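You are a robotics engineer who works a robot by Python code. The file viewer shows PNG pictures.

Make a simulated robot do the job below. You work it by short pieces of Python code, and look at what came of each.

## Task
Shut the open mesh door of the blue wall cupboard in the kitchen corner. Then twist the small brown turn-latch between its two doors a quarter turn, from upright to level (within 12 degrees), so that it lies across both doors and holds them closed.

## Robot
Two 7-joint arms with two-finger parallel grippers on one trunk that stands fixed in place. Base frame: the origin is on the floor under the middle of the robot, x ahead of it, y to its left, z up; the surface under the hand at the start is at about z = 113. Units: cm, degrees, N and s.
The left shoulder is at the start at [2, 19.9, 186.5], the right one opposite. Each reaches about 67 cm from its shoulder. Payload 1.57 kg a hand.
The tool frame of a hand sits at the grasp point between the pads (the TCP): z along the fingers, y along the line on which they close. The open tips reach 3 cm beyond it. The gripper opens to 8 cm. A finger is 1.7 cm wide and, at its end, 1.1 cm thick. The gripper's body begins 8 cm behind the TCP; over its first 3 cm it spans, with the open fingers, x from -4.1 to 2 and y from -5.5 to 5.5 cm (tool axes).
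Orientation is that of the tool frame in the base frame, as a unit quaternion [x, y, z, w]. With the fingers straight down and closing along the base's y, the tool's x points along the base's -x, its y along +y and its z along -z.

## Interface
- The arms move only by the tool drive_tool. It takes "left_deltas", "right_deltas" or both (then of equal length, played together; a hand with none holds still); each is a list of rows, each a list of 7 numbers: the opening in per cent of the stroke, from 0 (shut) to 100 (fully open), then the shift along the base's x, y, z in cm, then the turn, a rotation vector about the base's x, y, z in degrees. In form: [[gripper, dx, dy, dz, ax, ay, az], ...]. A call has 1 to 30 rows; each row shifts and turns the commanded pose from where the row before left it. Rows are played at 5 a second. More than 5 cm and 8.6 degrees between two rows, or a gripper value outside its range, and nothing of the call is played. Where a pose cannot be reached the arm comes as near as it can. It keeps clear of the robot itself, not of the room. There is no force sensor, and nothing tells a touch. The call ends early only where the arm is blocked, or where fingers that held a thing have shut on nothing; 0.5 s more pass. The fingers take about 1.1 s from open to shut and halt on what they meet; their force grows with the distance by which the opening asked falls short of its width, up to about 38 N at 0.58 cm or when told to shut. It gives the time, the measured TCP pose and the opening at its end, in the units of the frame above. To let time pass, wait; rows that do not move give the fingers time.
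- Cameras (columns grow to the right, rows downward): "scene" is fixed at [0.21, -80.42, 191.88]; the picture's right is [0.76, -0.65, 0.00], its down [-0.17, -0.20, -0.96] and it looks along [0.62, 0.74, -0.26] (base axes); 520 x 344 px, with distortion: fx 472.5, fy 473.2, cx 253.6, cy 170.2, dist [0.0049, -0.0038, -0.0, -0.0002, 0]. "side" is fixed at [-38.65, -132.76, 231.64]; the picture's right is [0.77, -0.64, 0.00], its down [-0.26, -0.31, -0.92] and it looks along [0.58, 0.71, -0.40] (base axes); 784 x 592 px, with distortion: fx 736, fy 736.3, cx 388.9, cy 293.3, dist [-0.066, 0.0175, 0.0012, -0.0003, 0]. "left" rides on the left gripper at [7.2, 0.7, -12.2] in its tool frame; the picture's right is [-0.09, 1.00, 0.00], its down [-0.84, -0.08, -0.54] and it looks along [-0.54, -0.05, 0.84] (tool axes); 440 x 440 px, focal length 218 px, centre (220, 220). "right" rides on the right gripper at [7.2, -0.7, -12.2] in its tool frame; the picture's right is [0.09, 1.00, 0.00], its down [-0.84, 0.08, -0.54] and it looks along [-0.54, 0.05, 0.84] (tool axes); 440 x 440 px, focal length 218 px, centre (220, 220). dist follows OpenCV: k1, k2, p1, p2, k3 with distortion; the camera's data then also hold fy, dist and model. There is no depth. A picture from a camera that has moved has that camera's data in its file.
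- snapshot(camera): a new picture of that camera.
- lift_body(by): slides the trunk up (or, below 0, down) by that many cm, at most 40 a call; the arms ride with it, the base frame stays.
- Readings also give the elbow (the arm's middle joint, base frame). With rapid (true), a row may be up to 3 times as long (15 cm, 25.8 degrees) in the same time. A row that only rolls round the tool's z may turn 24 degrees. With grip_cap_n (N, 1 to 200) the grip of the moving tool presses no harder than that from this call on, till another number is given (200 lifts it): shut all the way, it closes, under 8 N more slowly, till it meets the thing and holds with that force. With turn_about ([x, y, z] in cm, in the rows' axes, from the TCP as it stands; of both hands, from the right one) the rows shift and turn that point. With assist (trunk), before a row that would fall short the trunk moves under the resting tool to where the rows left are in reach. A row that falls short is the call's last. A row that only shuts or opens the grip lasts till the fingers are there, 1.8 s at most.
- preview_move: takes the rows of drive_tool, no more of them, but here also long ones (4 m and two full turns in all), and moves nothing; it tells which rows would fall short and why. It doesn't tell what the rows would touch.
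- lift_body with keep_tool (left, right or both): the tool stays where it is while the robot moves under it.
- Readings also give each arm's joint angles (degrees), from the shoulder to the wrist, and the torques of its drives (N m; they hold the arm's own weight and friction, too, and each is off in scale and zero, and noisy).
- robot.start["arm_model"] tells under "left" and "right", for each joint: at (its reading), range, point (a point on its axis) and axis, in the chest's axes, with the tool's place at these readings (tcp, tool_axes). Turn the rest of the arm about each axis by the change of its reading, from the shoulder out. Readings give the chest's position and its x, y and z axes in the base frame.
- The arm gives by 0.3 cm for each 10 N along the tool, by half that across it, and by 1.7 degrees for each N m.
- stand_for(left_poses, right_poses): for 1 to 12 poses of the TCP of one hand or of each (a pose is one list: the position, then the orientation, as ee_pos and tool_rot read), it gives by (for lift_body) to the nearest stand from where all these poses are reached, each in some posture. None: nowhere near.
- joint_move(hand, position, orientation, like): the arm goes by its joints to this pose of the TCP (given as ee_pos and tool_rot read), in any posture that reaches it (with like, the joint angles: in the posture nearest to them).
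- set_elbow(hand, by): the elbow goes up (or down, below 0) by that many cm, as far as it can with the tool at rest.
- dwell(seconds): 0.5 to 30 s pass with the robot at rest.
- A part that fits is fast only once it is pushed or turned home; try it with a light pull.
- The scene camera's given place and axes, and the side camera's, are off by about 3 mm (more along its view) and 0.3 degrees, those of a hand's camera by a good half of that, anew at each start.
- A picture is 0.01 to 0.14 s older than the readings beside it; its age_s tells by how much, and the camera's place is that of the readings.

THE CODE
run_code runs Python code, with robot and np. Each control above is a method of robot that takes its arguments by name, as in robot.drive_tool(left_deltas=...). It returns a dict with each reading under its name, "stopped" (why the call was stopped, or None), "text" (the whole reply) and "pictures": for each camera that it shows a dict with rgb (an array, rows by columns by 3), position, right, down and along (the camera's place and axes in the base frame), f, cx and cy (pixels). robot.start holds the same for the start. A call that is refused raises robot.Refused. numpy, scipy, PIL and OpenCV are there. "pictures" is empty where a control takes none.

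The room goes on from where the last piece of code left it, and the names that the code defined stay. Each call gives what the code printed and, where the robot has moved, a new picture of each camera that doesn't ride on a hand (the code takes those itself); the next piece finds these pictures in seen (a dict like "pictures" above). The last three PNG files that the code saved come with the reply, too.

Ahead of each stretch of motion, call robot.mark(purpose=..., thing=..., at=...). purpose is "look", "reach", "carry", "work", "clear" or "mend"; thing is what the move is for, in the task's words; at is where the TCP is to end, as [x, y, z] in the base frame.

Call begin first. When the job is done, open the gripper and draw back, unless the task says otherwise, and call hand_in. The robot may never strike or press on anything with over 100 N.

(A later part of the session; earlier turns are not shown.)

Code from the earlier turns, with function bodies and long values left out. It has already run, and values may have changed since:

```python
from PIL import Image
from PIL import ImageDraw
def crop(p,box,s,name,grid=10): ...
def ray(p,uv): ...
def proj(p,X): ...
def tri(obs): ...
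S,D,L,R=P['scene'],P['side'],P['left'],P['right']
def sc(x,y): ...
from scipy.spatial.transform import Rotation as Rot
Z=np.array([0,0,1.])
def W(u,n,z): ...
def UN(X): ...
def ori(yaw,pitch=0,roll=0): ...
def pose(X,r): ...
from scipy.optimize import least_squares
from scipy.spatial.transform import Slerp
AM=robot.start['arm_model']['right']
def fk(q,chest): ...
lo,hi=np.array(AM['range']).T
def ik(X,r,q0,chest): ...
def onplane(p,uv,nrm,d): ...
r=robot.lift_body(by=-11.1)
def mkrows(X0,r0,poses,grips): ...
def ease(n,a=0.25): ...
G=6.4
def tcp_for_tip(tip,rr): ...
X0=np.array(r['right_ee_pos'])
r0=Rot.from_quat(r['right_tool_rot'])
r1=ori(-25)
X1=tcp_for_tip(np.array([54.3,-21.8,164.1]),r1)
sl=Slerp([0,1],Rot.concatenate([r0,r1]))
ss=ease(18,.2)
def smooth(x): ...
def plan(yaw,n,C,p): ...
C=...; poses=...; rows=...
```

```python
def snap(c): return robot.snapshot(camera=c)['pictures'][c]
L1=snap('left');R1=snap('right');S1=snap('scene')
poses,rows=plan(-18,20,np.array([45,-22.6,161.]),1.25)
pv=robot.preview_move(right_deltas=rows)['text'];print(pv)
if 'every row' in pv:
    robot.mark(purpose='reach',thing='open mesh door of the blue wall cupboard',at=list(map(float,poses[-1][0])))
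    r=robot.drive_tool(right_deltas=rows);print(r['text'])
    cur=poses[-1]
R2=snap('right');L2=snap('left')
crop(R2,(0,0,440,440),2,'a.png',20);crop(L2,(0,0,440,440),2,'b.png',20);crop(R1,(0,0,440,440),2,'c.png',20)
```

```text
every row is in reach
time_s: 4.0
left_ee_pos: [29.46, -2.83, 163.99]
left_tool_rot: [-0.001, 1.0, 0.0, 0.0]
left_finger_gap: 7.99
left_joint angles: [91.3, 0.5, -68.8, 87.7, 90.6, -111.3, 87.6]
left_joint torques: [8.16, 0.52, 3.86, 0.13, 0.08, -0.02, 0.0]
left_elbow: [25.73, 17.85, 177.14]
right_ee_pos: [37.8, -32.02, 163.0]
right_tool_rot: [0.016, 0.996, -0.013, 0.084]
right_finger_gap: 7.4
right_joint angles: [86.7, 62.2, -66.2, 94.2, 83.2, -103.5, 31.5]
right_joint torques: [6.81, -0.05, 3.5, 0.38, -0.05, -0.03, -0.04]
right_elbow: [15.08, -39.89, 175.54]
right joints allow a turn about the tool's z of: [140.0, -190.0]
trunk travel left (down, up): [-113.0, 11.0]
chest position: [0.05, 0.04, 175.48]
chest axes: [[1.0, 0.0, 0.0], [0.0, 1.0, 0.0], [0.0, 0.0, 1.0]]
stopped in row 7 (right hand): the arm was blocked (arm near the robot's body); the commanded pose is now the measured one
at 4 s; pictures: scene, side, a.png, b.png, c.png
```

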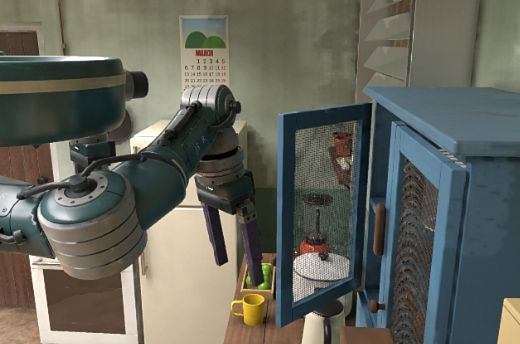

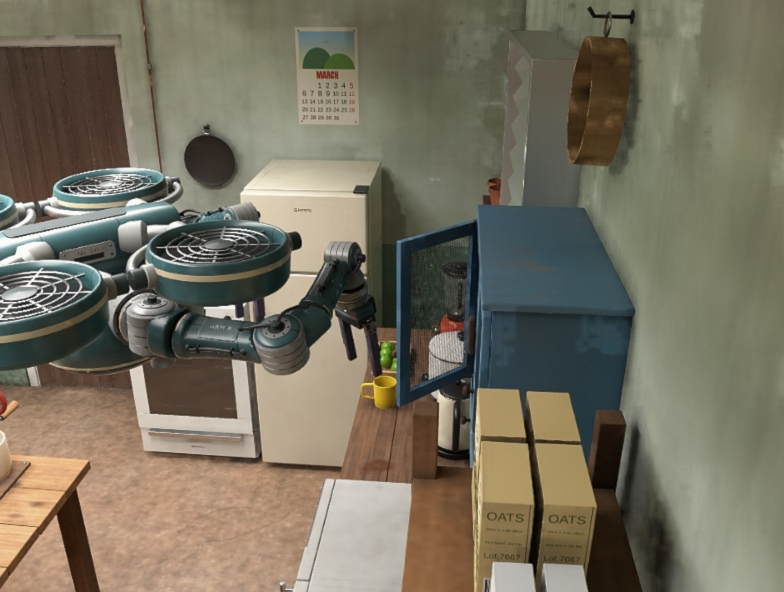

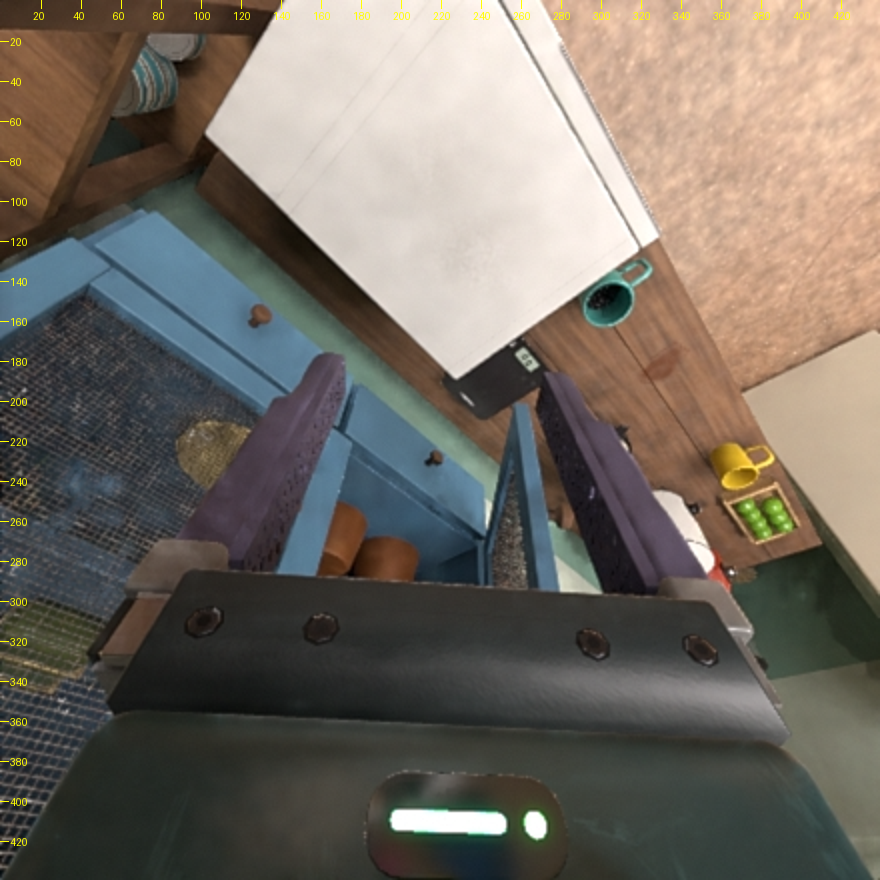

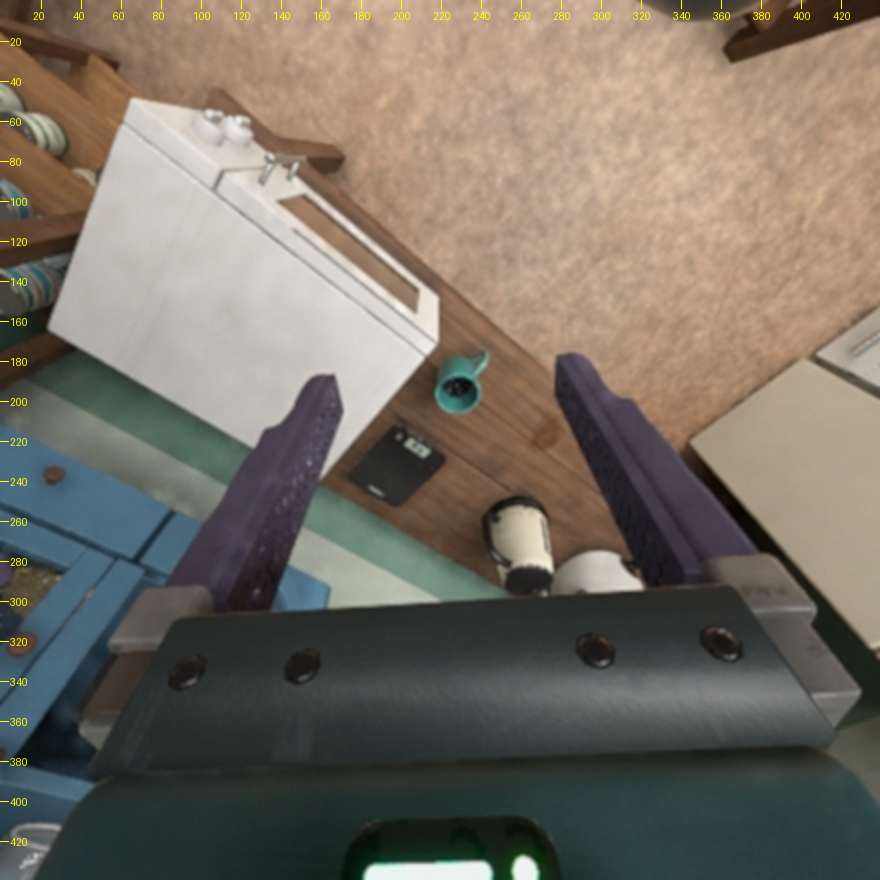

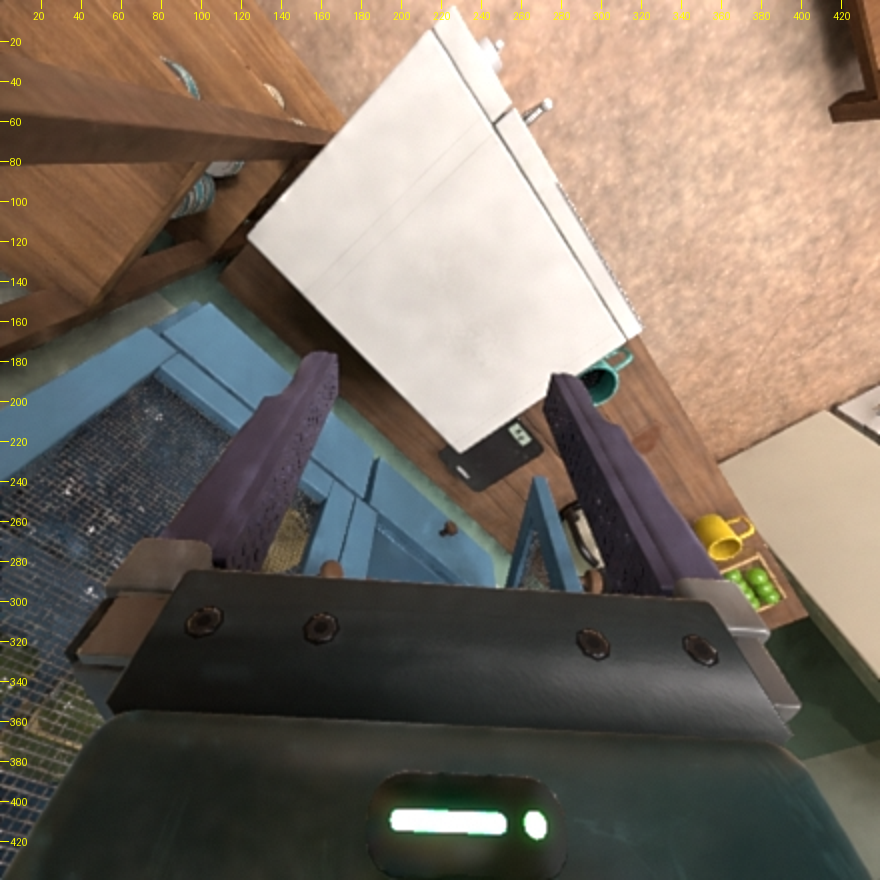

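```python
X0=np.array(r['right_ee_pos']);r0=Rot.from_quat(r['right_tool_rot'])
def plan2(yaw,n,C,p,off=np.zeros(3)):
    r1=ori(yaw);X1=tcp_for_tip(np.array([54.3,-21.9,164.1]),r1)
    sl=Slerp([0,1],Rot.concatenate([r0,r1]))
    ss=ease(n,.25)
    poses=[((1-s)**3*X0+3*s*(1-s)**2*C[0]+3*s*s*(1-s)*C[1]+s**3*X1+off*min(1,s*4),sl(min(1,s)**p)) for s in ss]
    return poses,mkrows(X0,r0,poses,np.linspace(92,80,n+1)[1:])
for nm,d in [('up',[0,0,1,0,0,0]),('back',[-1,0,0,0,0,0]),('left',[0,1,0,0,0,0]),('down',[0,0,-1,0,0,0]),('fwd',[1,0,0,0,0,0]),('pitch',[0,0,0,0,-3,0]),('yaw',[0,0,0,0,0,-3]),('rollx',[0,0,0,-3,0,0])]:
    print(nm,robot.preview_move(right_deltas=[[92]+d]*10)['text'][:200])
C=np.array([[41.5,-28,156.],[46,-23.5,160.]])
for off in ([0,0,0],[0,0,3],[-3,0,0],[0,3,0],[-2,2,2]):
    poses,rows=plan2(-18,22,C,1.2,np.array(off,float))
    print(off,robot.preview_move(right_deltas=rows)['text'][:220])
poses,rows=plan2(-18,22,C,1.2)
for X,rr in poses: print(X+rr.apply([0,G/2,3]),X+rr.apply([0,0,-21]))
```

```text
up right hand would fall short: row 3, 4, 5, 6, 7, 8, 9, 10 (row 3: the arm would meet the robot's body; short by 0.8 cm and 0.0 degrees; the last pose is in reach with the trunk moved by 10.0 cm; with a
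back right hand would fall short: row 1, 2, 3, 4, 5, 6, 7, 8, 9, 10 (row 1: the arm would meet the robot's body; short by 0.6 cm and 0.0 degrees; the last pose is in reach with the trunk moved by 5.0 cm; w
left every row is in reach
down every row is in reach
fwd every row is in reach
pitch right hand would fall short: row 3, 4, 5, 6, 7, 8, 9, 10 (row 3: the arm would meet the robot's body; short by 0.0 cm and 3.0 degrees; another posture of the arm reaches the last pose; with assist the
yaw every row is in reach
rollx every row is in reach
[0, 0, 0] every row is in reach
[0, 0, 3] every row is in reach
[-3, 0, 0] every row is in reach
[0, 3, 0] every row is in reach
[-2, 2, 2] right hand would fall short: row 6, 7 (row 6: the arm would meet the robot's body; short by 0.9 cm and 3.0 degrees; another posture of the arm reaches the last pose; with assist the robot looks for a place from which the
[ 38.48 -28.84 159.85] [ 34.3  -31.34 183.57]
[ 38.71 -28.65 159.53] [ 34.25 -31.1  183.2 ]
[ 39.1  -28.33 159.02] [ 34.08 -30.67 182.59]
[ 39.67 -27.89 158.39] [ 33.75 -30.05 181.77]
[ 40.43 -27.32 157.72] [ 33.26 -29.23 180.77]
[ 41.38 -26.64 157.11] [ 32.6  -28.2  179.62]
[ 42.36 -25.97 156.72] [ 31.9  -27.16 178.53]
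[ 43.36 -25.33 156.53] [ 31.21 -26.11 177.46]
[ 44.37 -24.72 156.53] [ 30.55 -25.06 176.41]
[ 45.39 -24.15 156.71] [ 29.95 -24.04 175.36]
[ 46.41 -23.63 157.05] [ 29.42 -23.05 174.29]
[ 47.43 -23.16 157.54] [ 28.99 -22.1  173.2 ]
[ 48.44 -22.75 158.17] [ 28.67 -21.2  172.07]
[ 49.43 -22.4  158.91] [ 28.5  -20.36 170.9 ]
[ 50.41 -22.12 159.75] [ 28.48 -19.6  169.7 ]
[ 51.37 -21.92 160.68] [ 28.63 -18.94 168.45]
[ 52.3  -21.81 161.67] [ 28.97 -18.37 167.15]
[ 53.04 -21.78 162.53] [ 29.39 -17.99 166.07]
[ 53.6  -21.81 163.21] [ 29.81 -17.75 165.22]
[ 53.99 -21.85 163.7 ] [ 30.17 -17.62 164.6 ]
[ 54.22 -21.89 164.  ] [ 30.4  -17.55 164.22]
[ 54.3 -21.9 164.1] [ 30.49 -17.53 164.1 ]
at 4 s; pictures: scene, side
```

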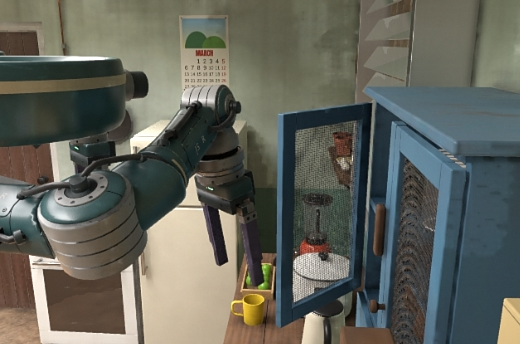

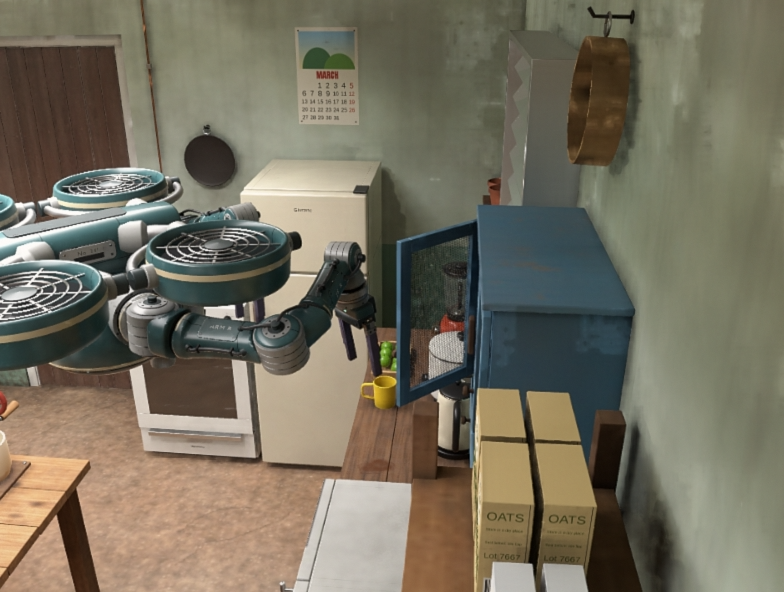

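```python
C=np.array([[43,-28,155.5],[47,-23.2,159.5]])
poses,rows=plan2(-18,22,C,1.25)
tips=np.array([X+rr.apply([0,G/2,3]) for X,rr in poses]);print(tips[-9:])
pv=robot.preview_move(right_deltas=rows)['text'];print(pv)
if 'every row' in pv:
    robot.mark(purpose='reach',thing='open mesh door of the blue wall cupboard',at=list(map(float,poses[-1][0])))
    r=robot.drive_tool(right_deltas=rows);print(r['text'])
    cur=poses[-1]
R3=snap('right');S3=snap('scene');D3=snap('side')
crop(R3,(0,0,440,440),2,'a.png',20)
```

```text
[[ 50.15 -22.25 158.54]
 [ 51.03 -21.98 159.42]
 [ 51.87 -21.8  160.4 ]
 [ 52.67 -21.71 161.47]
 [ 53.28 -21.71 162.39]
 [ 53.74 -21.77 163.13]
 [ 54.06 -21.83 163.66]
 [ 54.24 -21.88 163.99]
 [ 54.3  -21.9  164.1 ]]
every row is in reach
time_s: 8.7
left_ee_pos: [29.46, -2.83, 163.99]
left_tool_rot: [-0.001, 1.0, 0.0, 0.0]
left_finger_gap: 7.99
left_joint angles: [91.2, 0.5, -68.8, 87.8, 90.5, -111.2, 87.6]
left_joint torques: [8.13, 0.5, 3.9, 0.17, 0.07, 0.02, -0.01]
left_elbow: [25.73, 17.85, 177.14]
right_ee_pos: [50.4, -23.96, 163.87]
right_tool_rot: [0.109, 0.698, -0.108, 0.699]
right_finger_gap: 6.47
right_joint angles: [59.6, 47.1, -79.7, 109.7, -24.2, -79.5, 94.8]
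right_joint torques: [7.77, 1.19, 4.17, 1.77, -0.74, -0.1, -0.02]
right_elbow: [17.85, -35.5, 166.52]
right joints allow a turn about the tool's z of: [160.0, -180.0]
trunk travel left (down, up): [-113.0, 11.0]
chest position: [-0.09, 0.09, 175.51]
chest axes: [[1.0, 0.0, 0.0], [0.0, 1.0, 0.0], [0.0, 0.0, 1.0]]
at 9 s; pictures: scene, side, a.png
```

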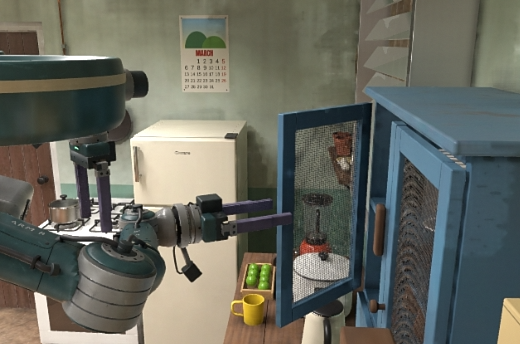

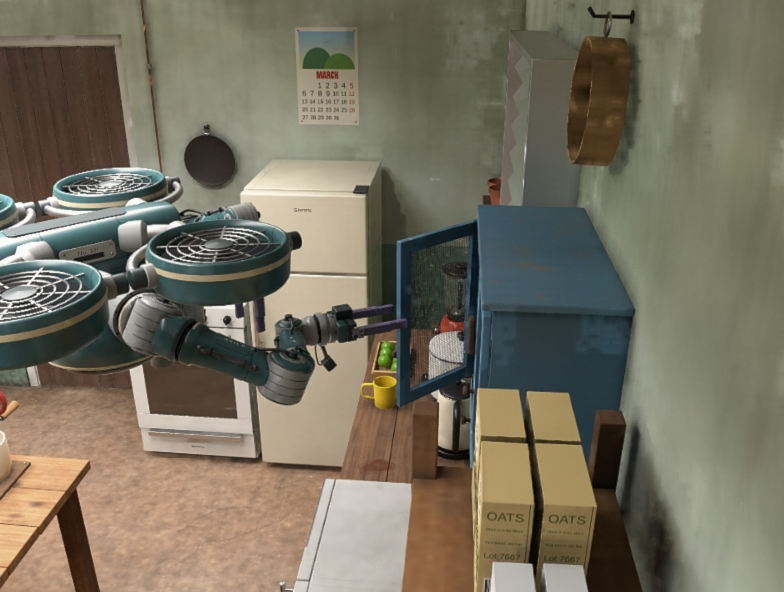

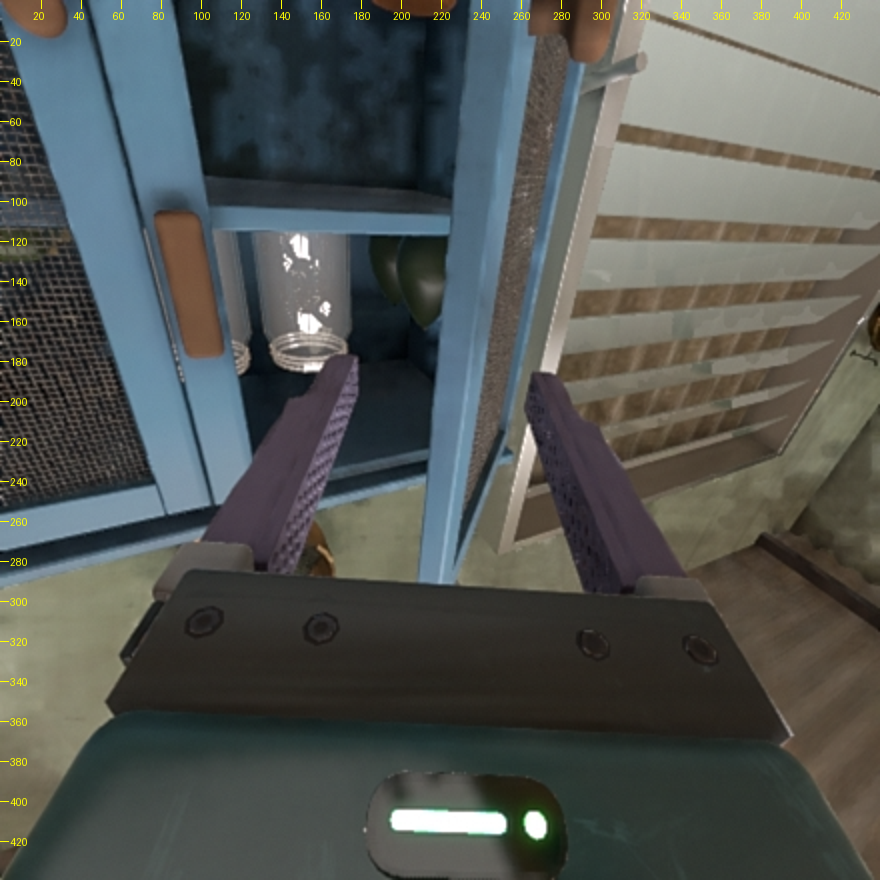

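```python
def overlay(p,box,s,name,lines,grid=20):
    crop(p,box,s,name,grid);im=Image.open(name);d=ImageDraw.Draw(im)
    for ln,col in lines:
        uv=proj(p,np.array(ln));d.line([((a-box[0]+.5)*s,(b-box[1]+.5)*s) for a,b in uv],fill=col)
    im.save(name)
def tipl(r):
    X=np.array(r['right_ee_pos']);rr=Rot.from_quat(r['right_tool_rot']);g=r['right_finger_gap']/2
    return [([X+rr.apply([a,sg*b,3]) for a,b in [(-.85,g),(.85,g),(.85,g+1.1),(-.85,g+1.1),(-.85,g)]],'lime') for sg in (1,-1)]
nf=-70.85
lines=[([W(u,nf,141.4),W(u,nf,180.3)],'red') for u in (6.7,10,13.3)]
lines+=[([[52.9,-23.85,150],[52.9,-23.85,180.3]],'yellow'),([[52.9,-25.2,150],[52.9,-25.2,180.3]],'yellow'),([[56.2,-23.95,150],[56.2,-23.95,180.3]],'yellow')]
lines+=[([W(u,-69.5,z) for u,z in [(10.7,160),(12.7,160),(12.7,168.2),(10.7,168.2),(10.7,160)]],'white')]
overlay(R3,(0,0,330,310),3,'a.png',lines+tipl(r))
overlay(S3,(230,100,420,340),5,'b.png',lines+tipl(r))
for k,o in {'latch bot front':[(L,(43,310.5)),(R3,(88,105)),(S,(375,254))],'latch top front':[(L,(13,351)),(R3,(102.5,178)),(S,(377.5,204))],'knob':[(S,sc(534,986)),(L,(50.3,275)),(R,(176.5,242)),(L2,(9.5,321))]}.items():
    X,e=tri(o);print(k,UN(X),e)
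```

```text
latch bot front [ 12.04 -70.2  160.13] [[1.1, -0.3], [-1.9, 0.0], [0.4, -0.7]]
latch top front [ 12.1  -70.05 168.07] [[0.4, 0.0], [0.1, 1.1], [0.4, 0.8]]
knob [  8.53 -69.61 153.  ] [[-1.0, 0.2], [-0.2, -0.6], [-0.7, 1.3], [0.6, -0.3]]
at 9 s; pictures: a.png, b.png
```

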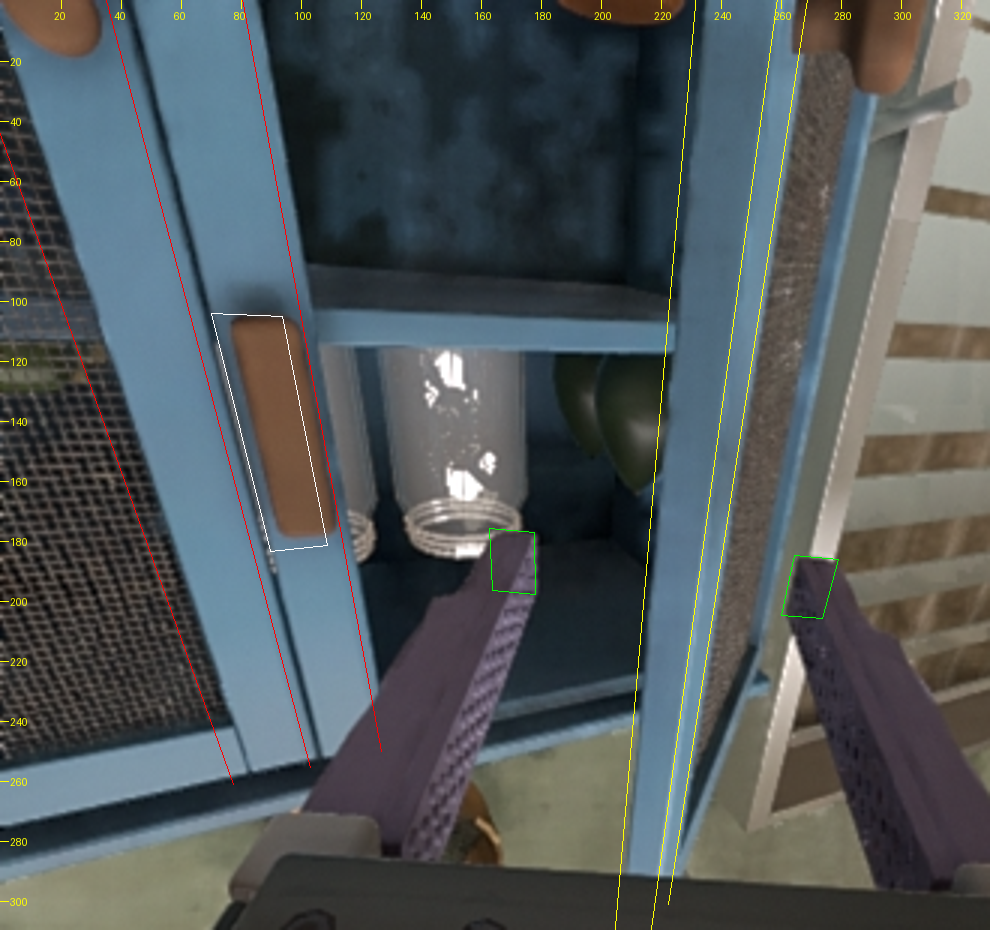

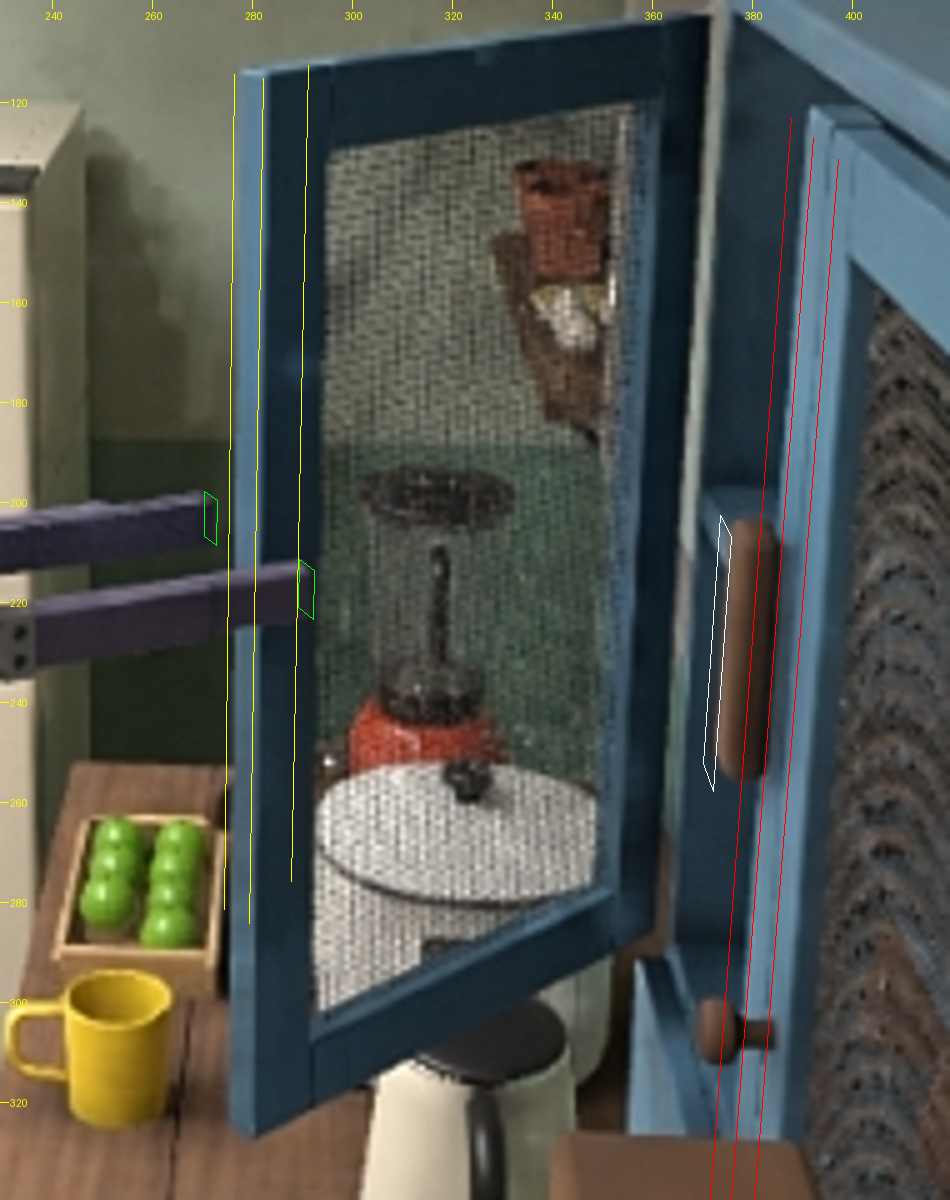

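```python
nf=-71.55;uc=12.05;G=6.45
H=np.array([36.5,nf])
X0,r0=cur
t0=UN(X0+r0.apply([0,G/2,3]))
a0=np.degrees(np.arctan2(t0[1]-H[1],H[0]-t0[0]));rad0=np.hypot(*(t0[:2]-H));rad1=H[0]-(uc+G/2)
print(a0,rad0,rad1)
poses=[]
for s in ease(20,.25):
    a=a0+(4.0-a0)*s
    rad=rad0+(rad1-rad0)*(1-(1-s)**4)
    rr=ori(-18-27*smooth(s/0.9))
    tip=W(H[0]-rad*np.cos(np.radians(a)),H[1]+rad*np.sin(np.radians(a)),164.1+0.1*s)
    poses.append((tcp_for_tip(tip,rr),rr))
    print(round(a,1),UN(tip),UN(tip+rr.apply([0,-G,0])))
rows=mkrows(X0,r0,poses,[80]*len(poses))
pv=robot.preview_move(right_deltas=rows)['text'];print(pv)
if 'every row' in pv:
    robot.mark(purpose='work',thing='open mesh door of the blue wall cupboard',at=list(map(float,poses[-1][0])))
    r=robot.drive_tool(right_deltas=rows);print(r['text'])
    cur=poses[-1]
R4=snap('right');S4=snap('scene');D4=snap('side')
def model(nf,uc,zc=164.1,nl=-70.0,w=.9):
    lines=[([W(u,nf,141.4),W(u,nf,180.3)],'red') for u in (uc-5,uc-1.65,uc+1.65,uc+5)]
    lines+=[([W(uc+u,nl,zc+z) for u,z in [(-w,-4),(w,-4),(w,4),(-w,4),(-w,-4)]],'white')]
    return lines
overlay(R4,(80,0,380,310),3,'a.png',model(nf,uc)+tipl(r))
overlay(S4,(310,100,430,340),5,'b.png',model(nf,uc)+tipl(r))
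print(UN(np.array(r['right_ee_pos'])),UN(cur[0]))
```

```text
52.49741481789141 22.285688208986546 21.225
52.2 [ 22.85 -53.97 164.1 ] [ 17.1 -56.9 164.1]
51.2 [ 22.61 -54.27 164.1 ] [ 16.85 -57.19 164.1 ]
49.6 [ 22.2  -54.76 164.11] [ 16.44 -57.65 164.11]
47.3 [ 21.65 -55.45 164.11] [ 15.86 -58.27 164.11]
44.4 [ 20.97 -56.34 164.12] [ 15.11 -59.02 164.12]
41.2 [ 20.25 -57.33 164.12] [ 14.29 -59.8  164.12]
37.9 [ 19.56 -58.34 164.13] [ 13.5  -60.55 164.13]
34.7 [ 18.91 -59.37 164.14] [ 12.75 -61.27 164.14]
31.5 [ 18.31 -60.41 164.14] [ 12.05 -62.   164.14]
28.2 [ 17.74 -61.47 164.15] [ 11.42 -62.73 164.15]
25.0 [ 17.23 -62.56 164.16] [ 10.85 -63.5  164.16]
21.8 [ 16.77 -63.67 164.16] [ 10.35 -64.31 164.16]
18.5 [ 16.37 -64.8  164.17] [  9.93 -65.18 164.17]
15.3 [ 16.03 -65.94 164.18] [  9.58 -66.12 164.18]
12.1 [ 15.74 -67.11 164.18] [  9.29 -67.15 164.18]
9.2 [ 15.55 -68.17 164.19] [  9.1  -68.17 164.19]
6.9 [ 15.43 -69.   164.19] [  8.98 -69.   164.19]
5.3 [ 15.37 -69.59 164.2 ] [  8.92 -69.59 164.2 ]
4.3 [ 15.34 -69.95 164.2 ] [  8.89 -69.95 164.2 ]
4.0 [ 15.33 -70.07 164.2 ] [  8.88 -70.07 164.2 ]
every row is in reach
time_s: 13.0
left_ee_pos: [29.46, -2.83, 163.99]
left_tool_rot: [-0.001, 1.0, 0.0, 0.0]
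left_finger_gap: 7.99
left_joint angles: [91.4, 0.5, -68.7, 87.7, 90.6, -111.4, 87.6]
left_joint torques: [8.17, 0.28, 3.91, 0.13, 0.08, 0.01, -0.02]
left_elbow: [25.75, 17.62, 177.17]
right_ee_pos: [55.95, -38.94, 164.12]
right_tool_rot: [0.27, 0.651, -0.272, 0.655]
right_finger_gap: 6.47
right_joint angles: [65.9, 38.0, -75.5, 69.0, -19.6, -74.9, 97.8]
right_joint torques: [9.6, 1.06, 3.31, 0.96, -0.79, -0.15, -0.02]
right_elbow: [20.8, -32.89, 167.84]
right joints allow a turn about the tool's z of: [110.0, -240.0]
trunk travel left (down, up): [-113.0, 11.0]
chest position: [-0.03, -0.02, 175.35]
chest axes: [[1.0, 0.0, 0.0], [0.0, 1.0, 0.0], [0.0, 0.0, 1.0]]
[ 12.03 -67.1  164.12] [ 12.1  -67.07 164.2 ]
at 13 s; pictures: scene, side, a.png, b.png
```

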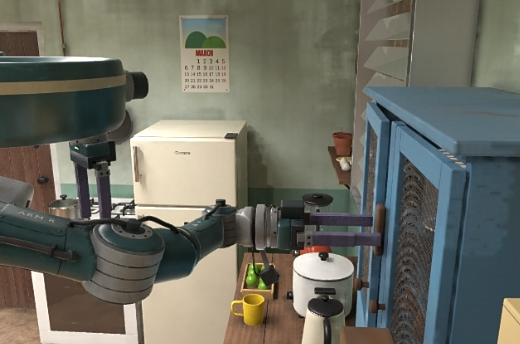

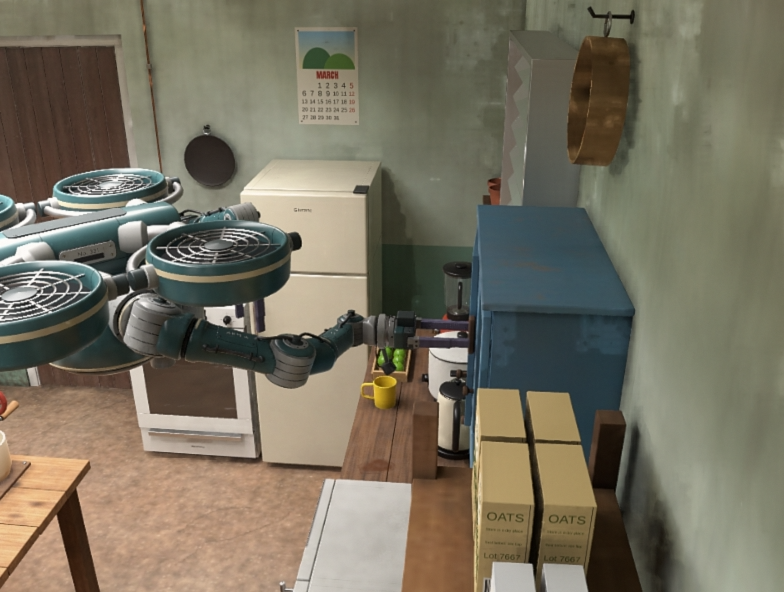

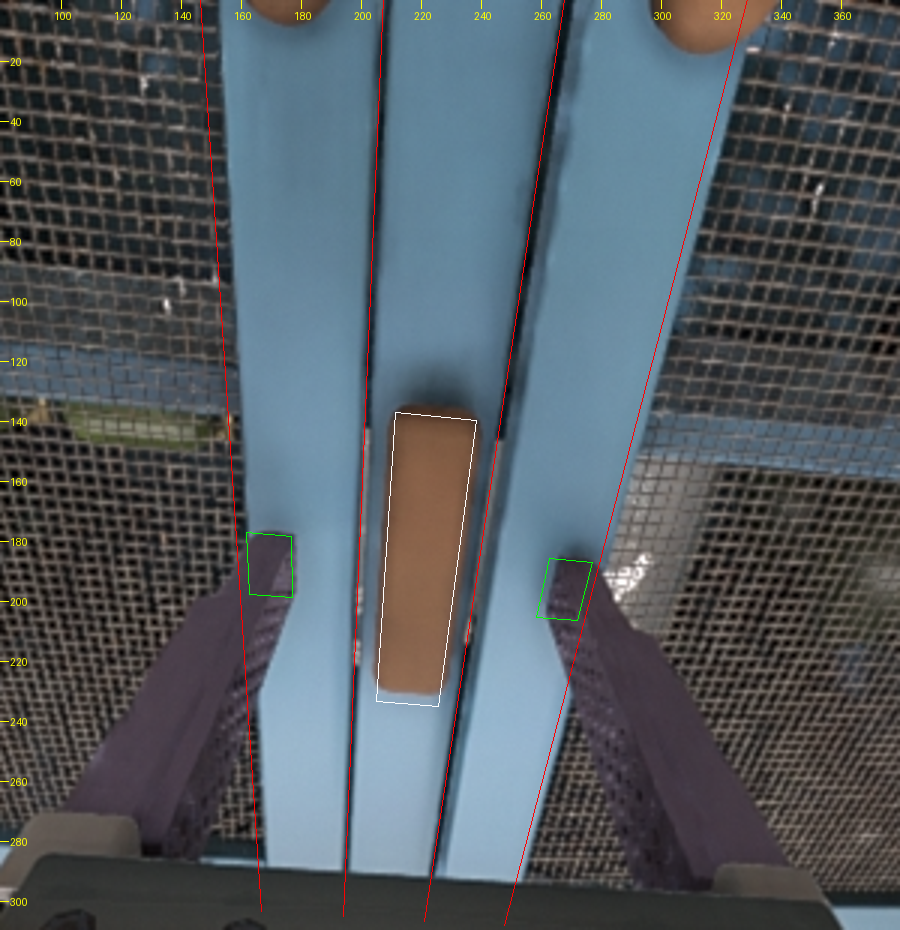

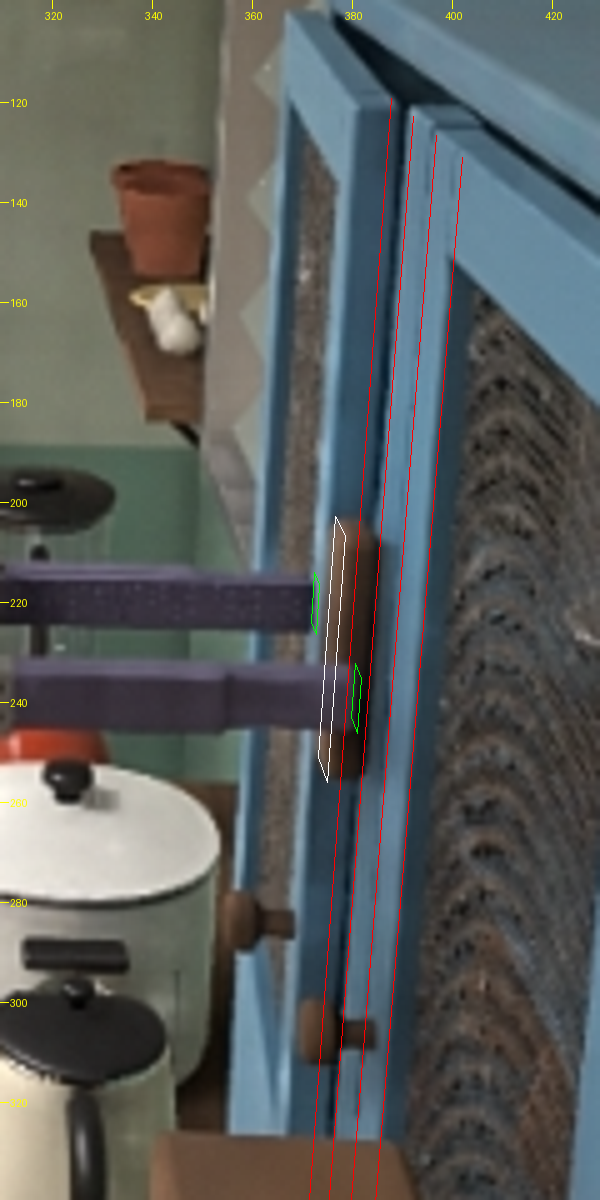

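```python
X0,r0=cur
X1=W(12.08,-68.52,164.05)
poses=[(X0+(X1-X0)*s,r0) for s in ease(5,.4)]
robot.mark(purpose='work',thing='open mesh door of the blue wall cupboard',at=list(map(float,X1)))
r=robot.drive_tool(right_deltas=mkrows(X0,r0,poses,[80]*5));print(r['text'])
cur=poses[-1]
R5=snap('right');S5=snap('scene')
overlay(R5,(80,0,380,310),3,'a.png',model(nf,uc,164)+tipl(r))
overlay(S5,(310,100,430,340),5,'b.png',[])
print(UN(np.array(r['right_ee_pos'])),UN(cur[0]))
```

```text
time_s: 14.1
left_ee_pos: [29.46, -2.83, 163.99]
left_tool_rot: [-0.001, 1.0, 0.0, 0.0]
left_finger_gap: 7.99
left_joint angles: [91.4, 0.5, -68.7, 87.7, 90.6, -111.4, 87.6]
left_joint torques: [8.13, 0.36, 3.93, 0.08, 0.07, 0.0, -0.01]
left_elbow: [25.75, 17.62, 177.17]
right_ee_pos: [56.79, -39.9, 164.01]
right_tool_rot: [0.27, 0.652, -0.271, 0.655]
right_finger_gap: 6.46
right_joint angles: [66.6, 36.4, -75.3, 63.0, -20.0, -70.6, 98.7]
right_joint torques: [9.57, 1.74, 3.26, 1.17, -0.75, -0.15, -0.02]
right_elbow: [21.43, -31.94, 167.7]
right joints allow a turn about the tool's z of: [100.0, -300.0]
trunk travel left (down, up): [-113.0, 11.0]
chest position: [-0.03, -0.02, 175.35]
chest axes: [[1.0, 0.0, -0.0001], [0.0, 1.0, 0.0], [0.0001, 0.0, 1.0]]
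[ 11.94 -68.37 164.01] [ 12.08 -68.52 164.05]
at 14 s; pictures: scene, side, a.png, b.png
```

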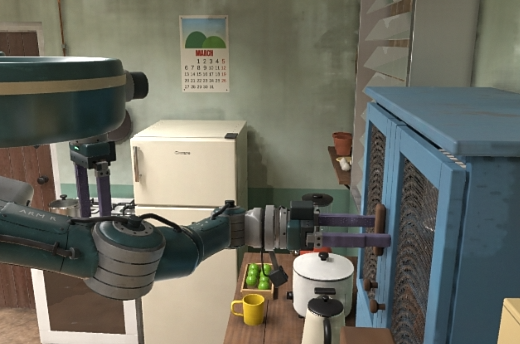

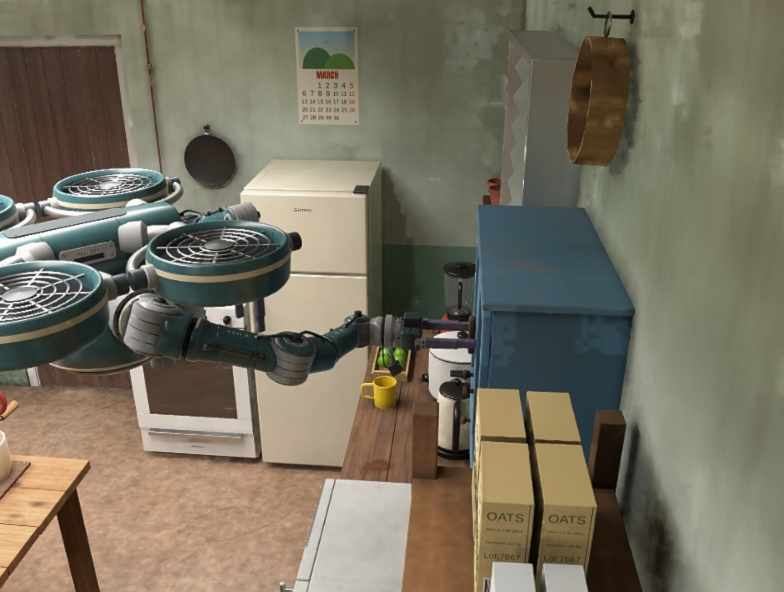

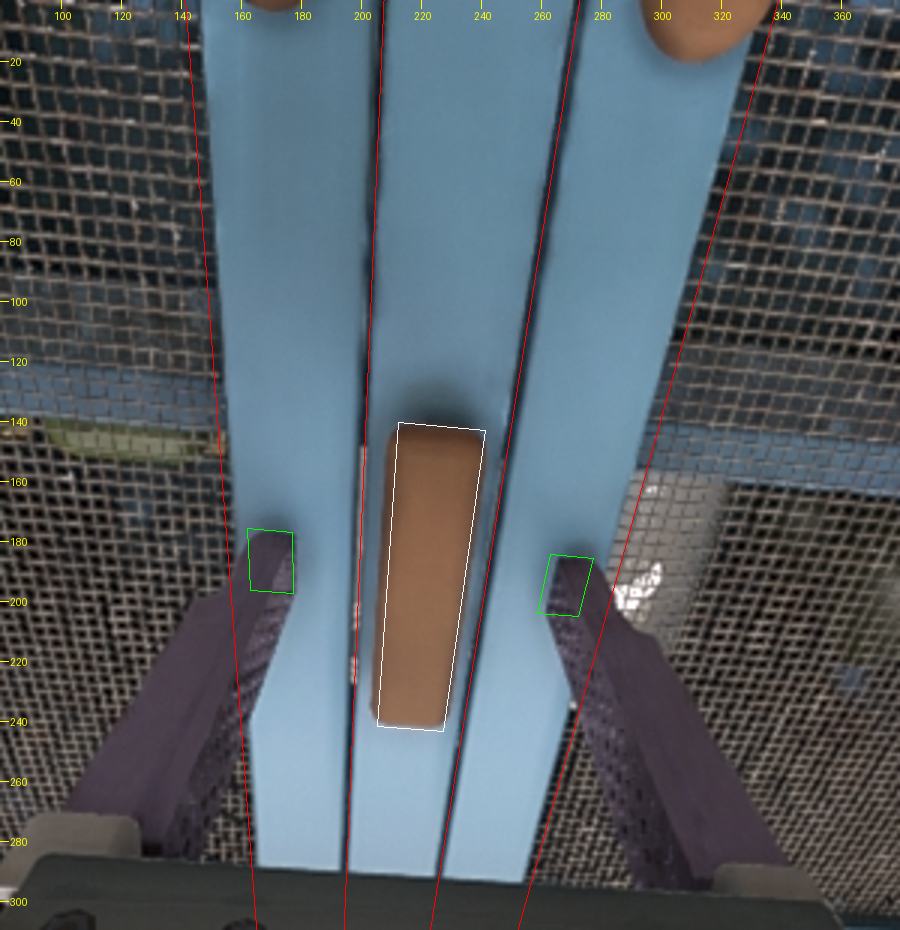

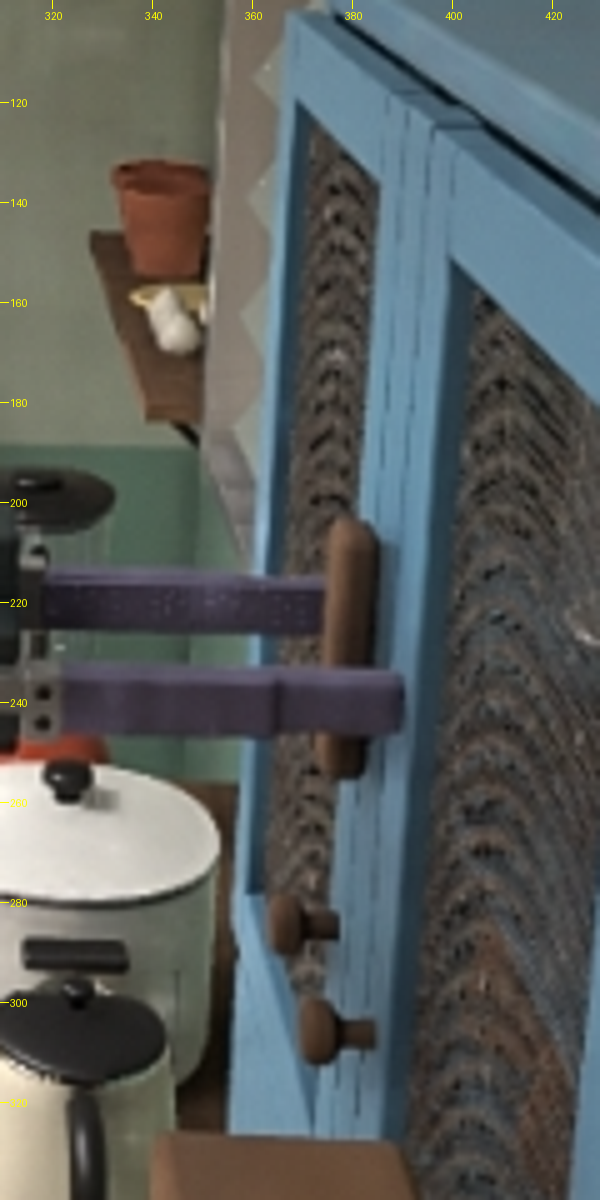

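```python
X0,r0=cur
X1=W(12.08,-68.2,164.02)
robot.mark(purpose='reach',thing='small brown turn-latch',at=list(map(float,X1)))
rows=mkrows(X0,r0,[(X1,r0)],[70])+[[0,0,0,0,0,0,0]]
r=robot.drive_tool(right_deltas=rows,grip_cap_n=25);print(r['text'])
cur=(X1,r0)
R6=snap('right');S6=snap('scene')
overlay(R6,(80,0,380,310),3,'a.png',tipl(r))
overlay(S6,(310,100,430,340),5,'b.png',[])
print(UN(np.array(r['right_ee_pos'])),UN(cur[0]))
for sg in (-1,1):
    ps=[(X1,ori(-45,0,sg*90*s)) for s in ease(16,.25)]
    print(sg,robot.preview_move(right_deltas=mkrows(X1,r0,ps,[0]*16))['text'])
```

```text
time_s: 16.4
left_ee_pos: [29.46, -2.83, 163.99]
left_tool_rot: [-0.001, 1.0, 0.0, 0.0]
left_finger_gap: 7.99
left_joint angles: [91.4, 0.5, -68.7, 87.7, 90.6, -111.4, 87.6]
left_joint torques: [8.13, 0.31, 3.84, 0.1, 0.08, 0.01, 0.0]
left_elbow: [25.75, 17.62, 177.17]
right_ee_pos: [56.56, -39.6, 163.88]
right_tool_rot: [0.27, 0.652, -0.272, 0.654]
right_finger_gap: 2.18
right_joint angles: [66.2, 36.8, -75.2, 64.4, -20.1, -71.6, 98.6]
right_joint torques: [9.63, -0.09, 2.97, 1.75, -0.82, 0.29, -0.03]
right_elbow: [21.03, -32.12, 167.67]
right joints allow a turn about the tool's z of: [100.0, -300.0]
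trunk travel left (down, up): [-113.0, 11.0]
chest position: [-0.03, -0.02, 175.35]
chest axes: [[1.0, 0.0, -0.0001], [0.0, 1.0, -0.0001], [0.0001, 0.0001, 1.0]]
[ 11.99 -68.   163.88] [ 12.08 -68.2  164.02]
-1 every row is in reach
1 every row is in reach
at 16 s; pictures: scene, side, a.png, b.png
```

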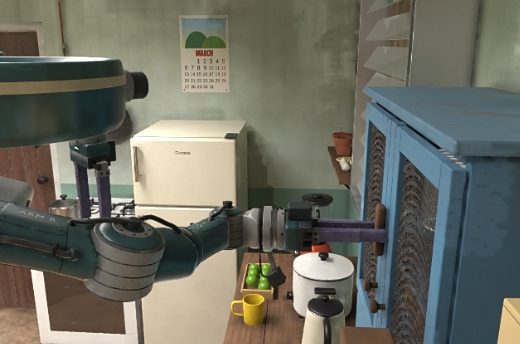

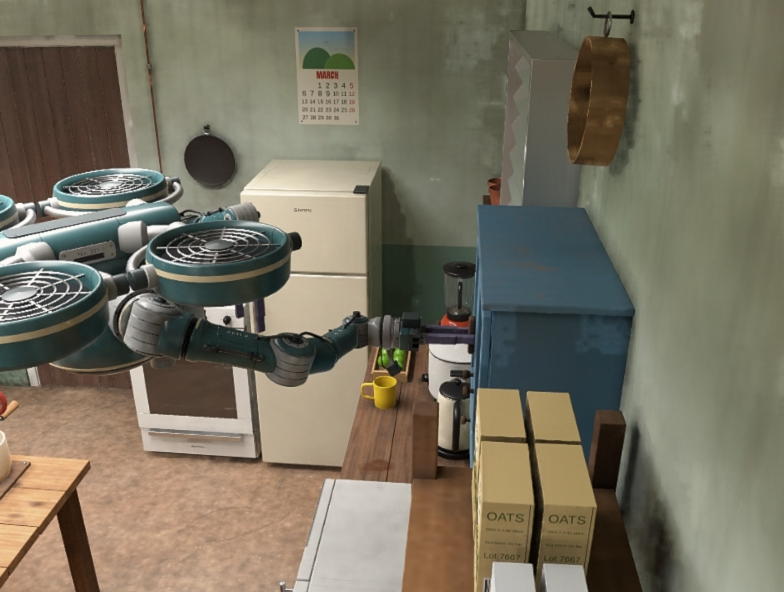

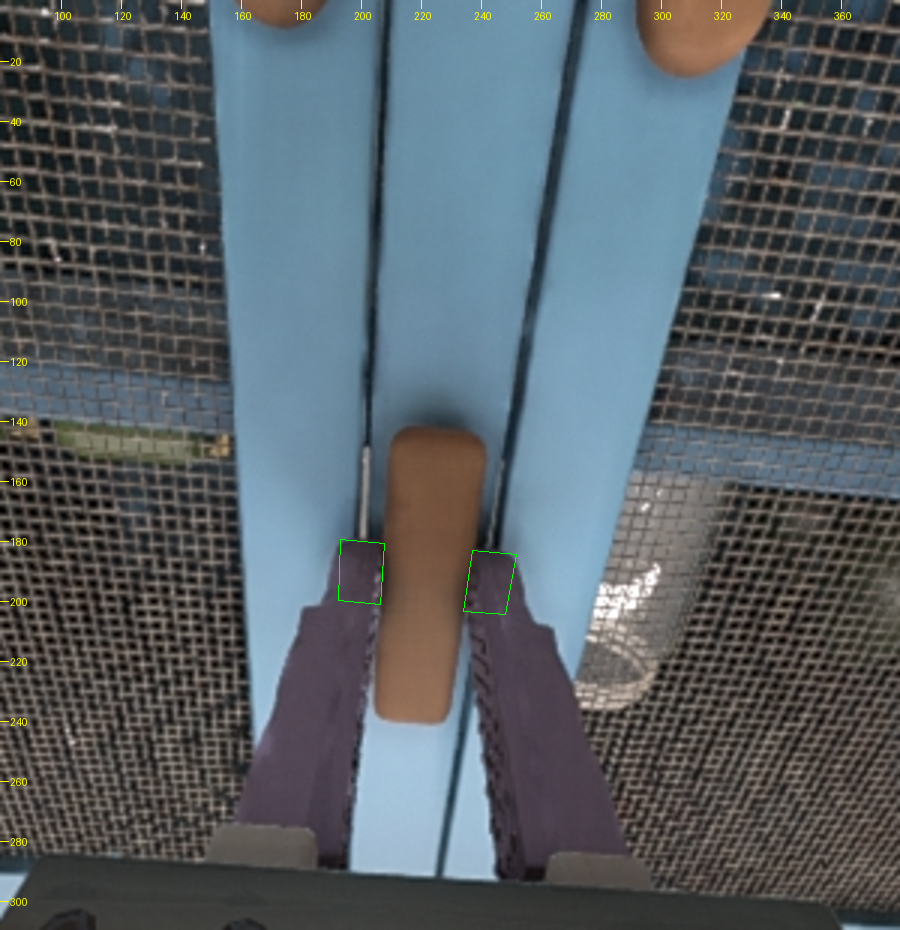

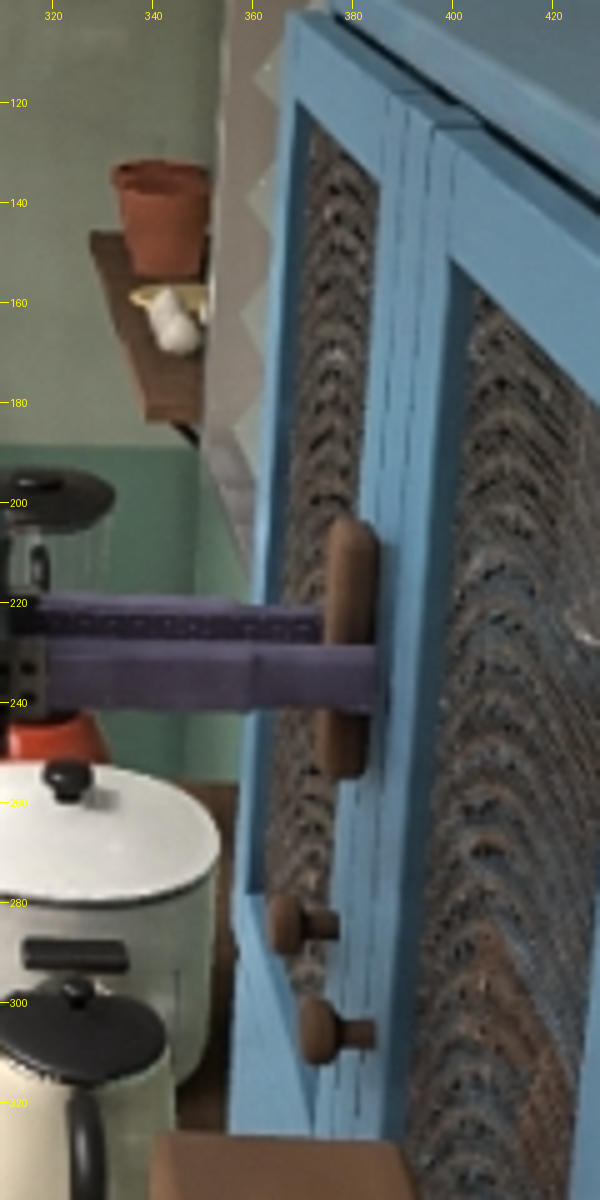

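```python
X1,r0=cur
robot.mark(purpose='work',thing='small brown turn-latch',at=list(map(float,X1)))
def rollof(r): return np.degrees((ori(-45).inv()*Rot.from_quat(r['right_tool_rot'])).as_rotvec())
ps=[(X1,ori(-45,0,-a)) for a in (2,6,11,15)]
r=robot.drive_tool(right_deltas=mkrows(X1,r0,ps,[0]*4));cur=ps[-1]
print(r['stopped'],rollof(r),r['right_finger_gap'],r['right_joint torques'])
R7=snap('right');crop(R7,(80,0,380,310),3,'a.png',20)
if r['stopped'] is None and abs(r['right_finger_gap']-2.18)<.12 and abs(r['right_joint torques'][6])<.3 and rollof(r)[2]<-13.5:
    ps=[(X1,ori(-45,0,-15-75*s)) for s in ease(12,.22)]
    r=robot.drive_tool(right_deltas=mkrows(X1,cur[1],ps,[0]*12));cur=ps[-1]
    print(r['text'],rollof(r))
    R8=snap('right');crop(R8,(0,0,440,310),2,'b.png',20)
S8=snap('scene');crop(S8,(310,100,430,340),5,'c.png',20)
```

```text
None [  0.27  -0.13 -14.54] 2.18 [10.1, -1.31, 2.54, 1.33, -0.72, 0.88, -0.13]
time_s: 20.4
left_ee_pos: [29.46, -2.83, 163.99]
left_tool_rot: [-0.001, 1.0, 0.0, 0.0]
left_finger_gap: 7.99
left_joint angles: [91.5, 0.5, -68.7, 87.6, 90.7, -111.4, 87.6]
left_joint torques: [8.16, 0.08, 3.83, 0.08, 0.04, 0.04, -0.01]
left_elbow: [25.75, 17.62, 177.17]
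right_ee_pos: [56.46, -39.82, 164.22]
right_tool_rot: [0.267, -0.654, 0.655, -0.269]
right_finger_gap: 2.18
right_joint angles: [79.3, 37.5, -100.2, 64.9, -6.3, -74.6, 19.5]
right_joint torques: [9.35, -2.0, 2.42, 0.68, -0.6, 1.17, -0.09]
right_elbow: [22.15, -32.39, 171.22]
right joints allow a turn about the tool's z of: [190.0, -210.0]
trunk travel left (down, up): [-113.0, 11.0]
chest position: [-0.03, -0.02, 175.35]
chest axes: [[1.0, 0.0, -0.0001], [0.0, 1.0, -0.0002], [0.0001, 0.0002, 1.0]] [  0.47   0.26 -89.88]
at 20 s; pictures: scene, side, a.png, b.png, c.png
```

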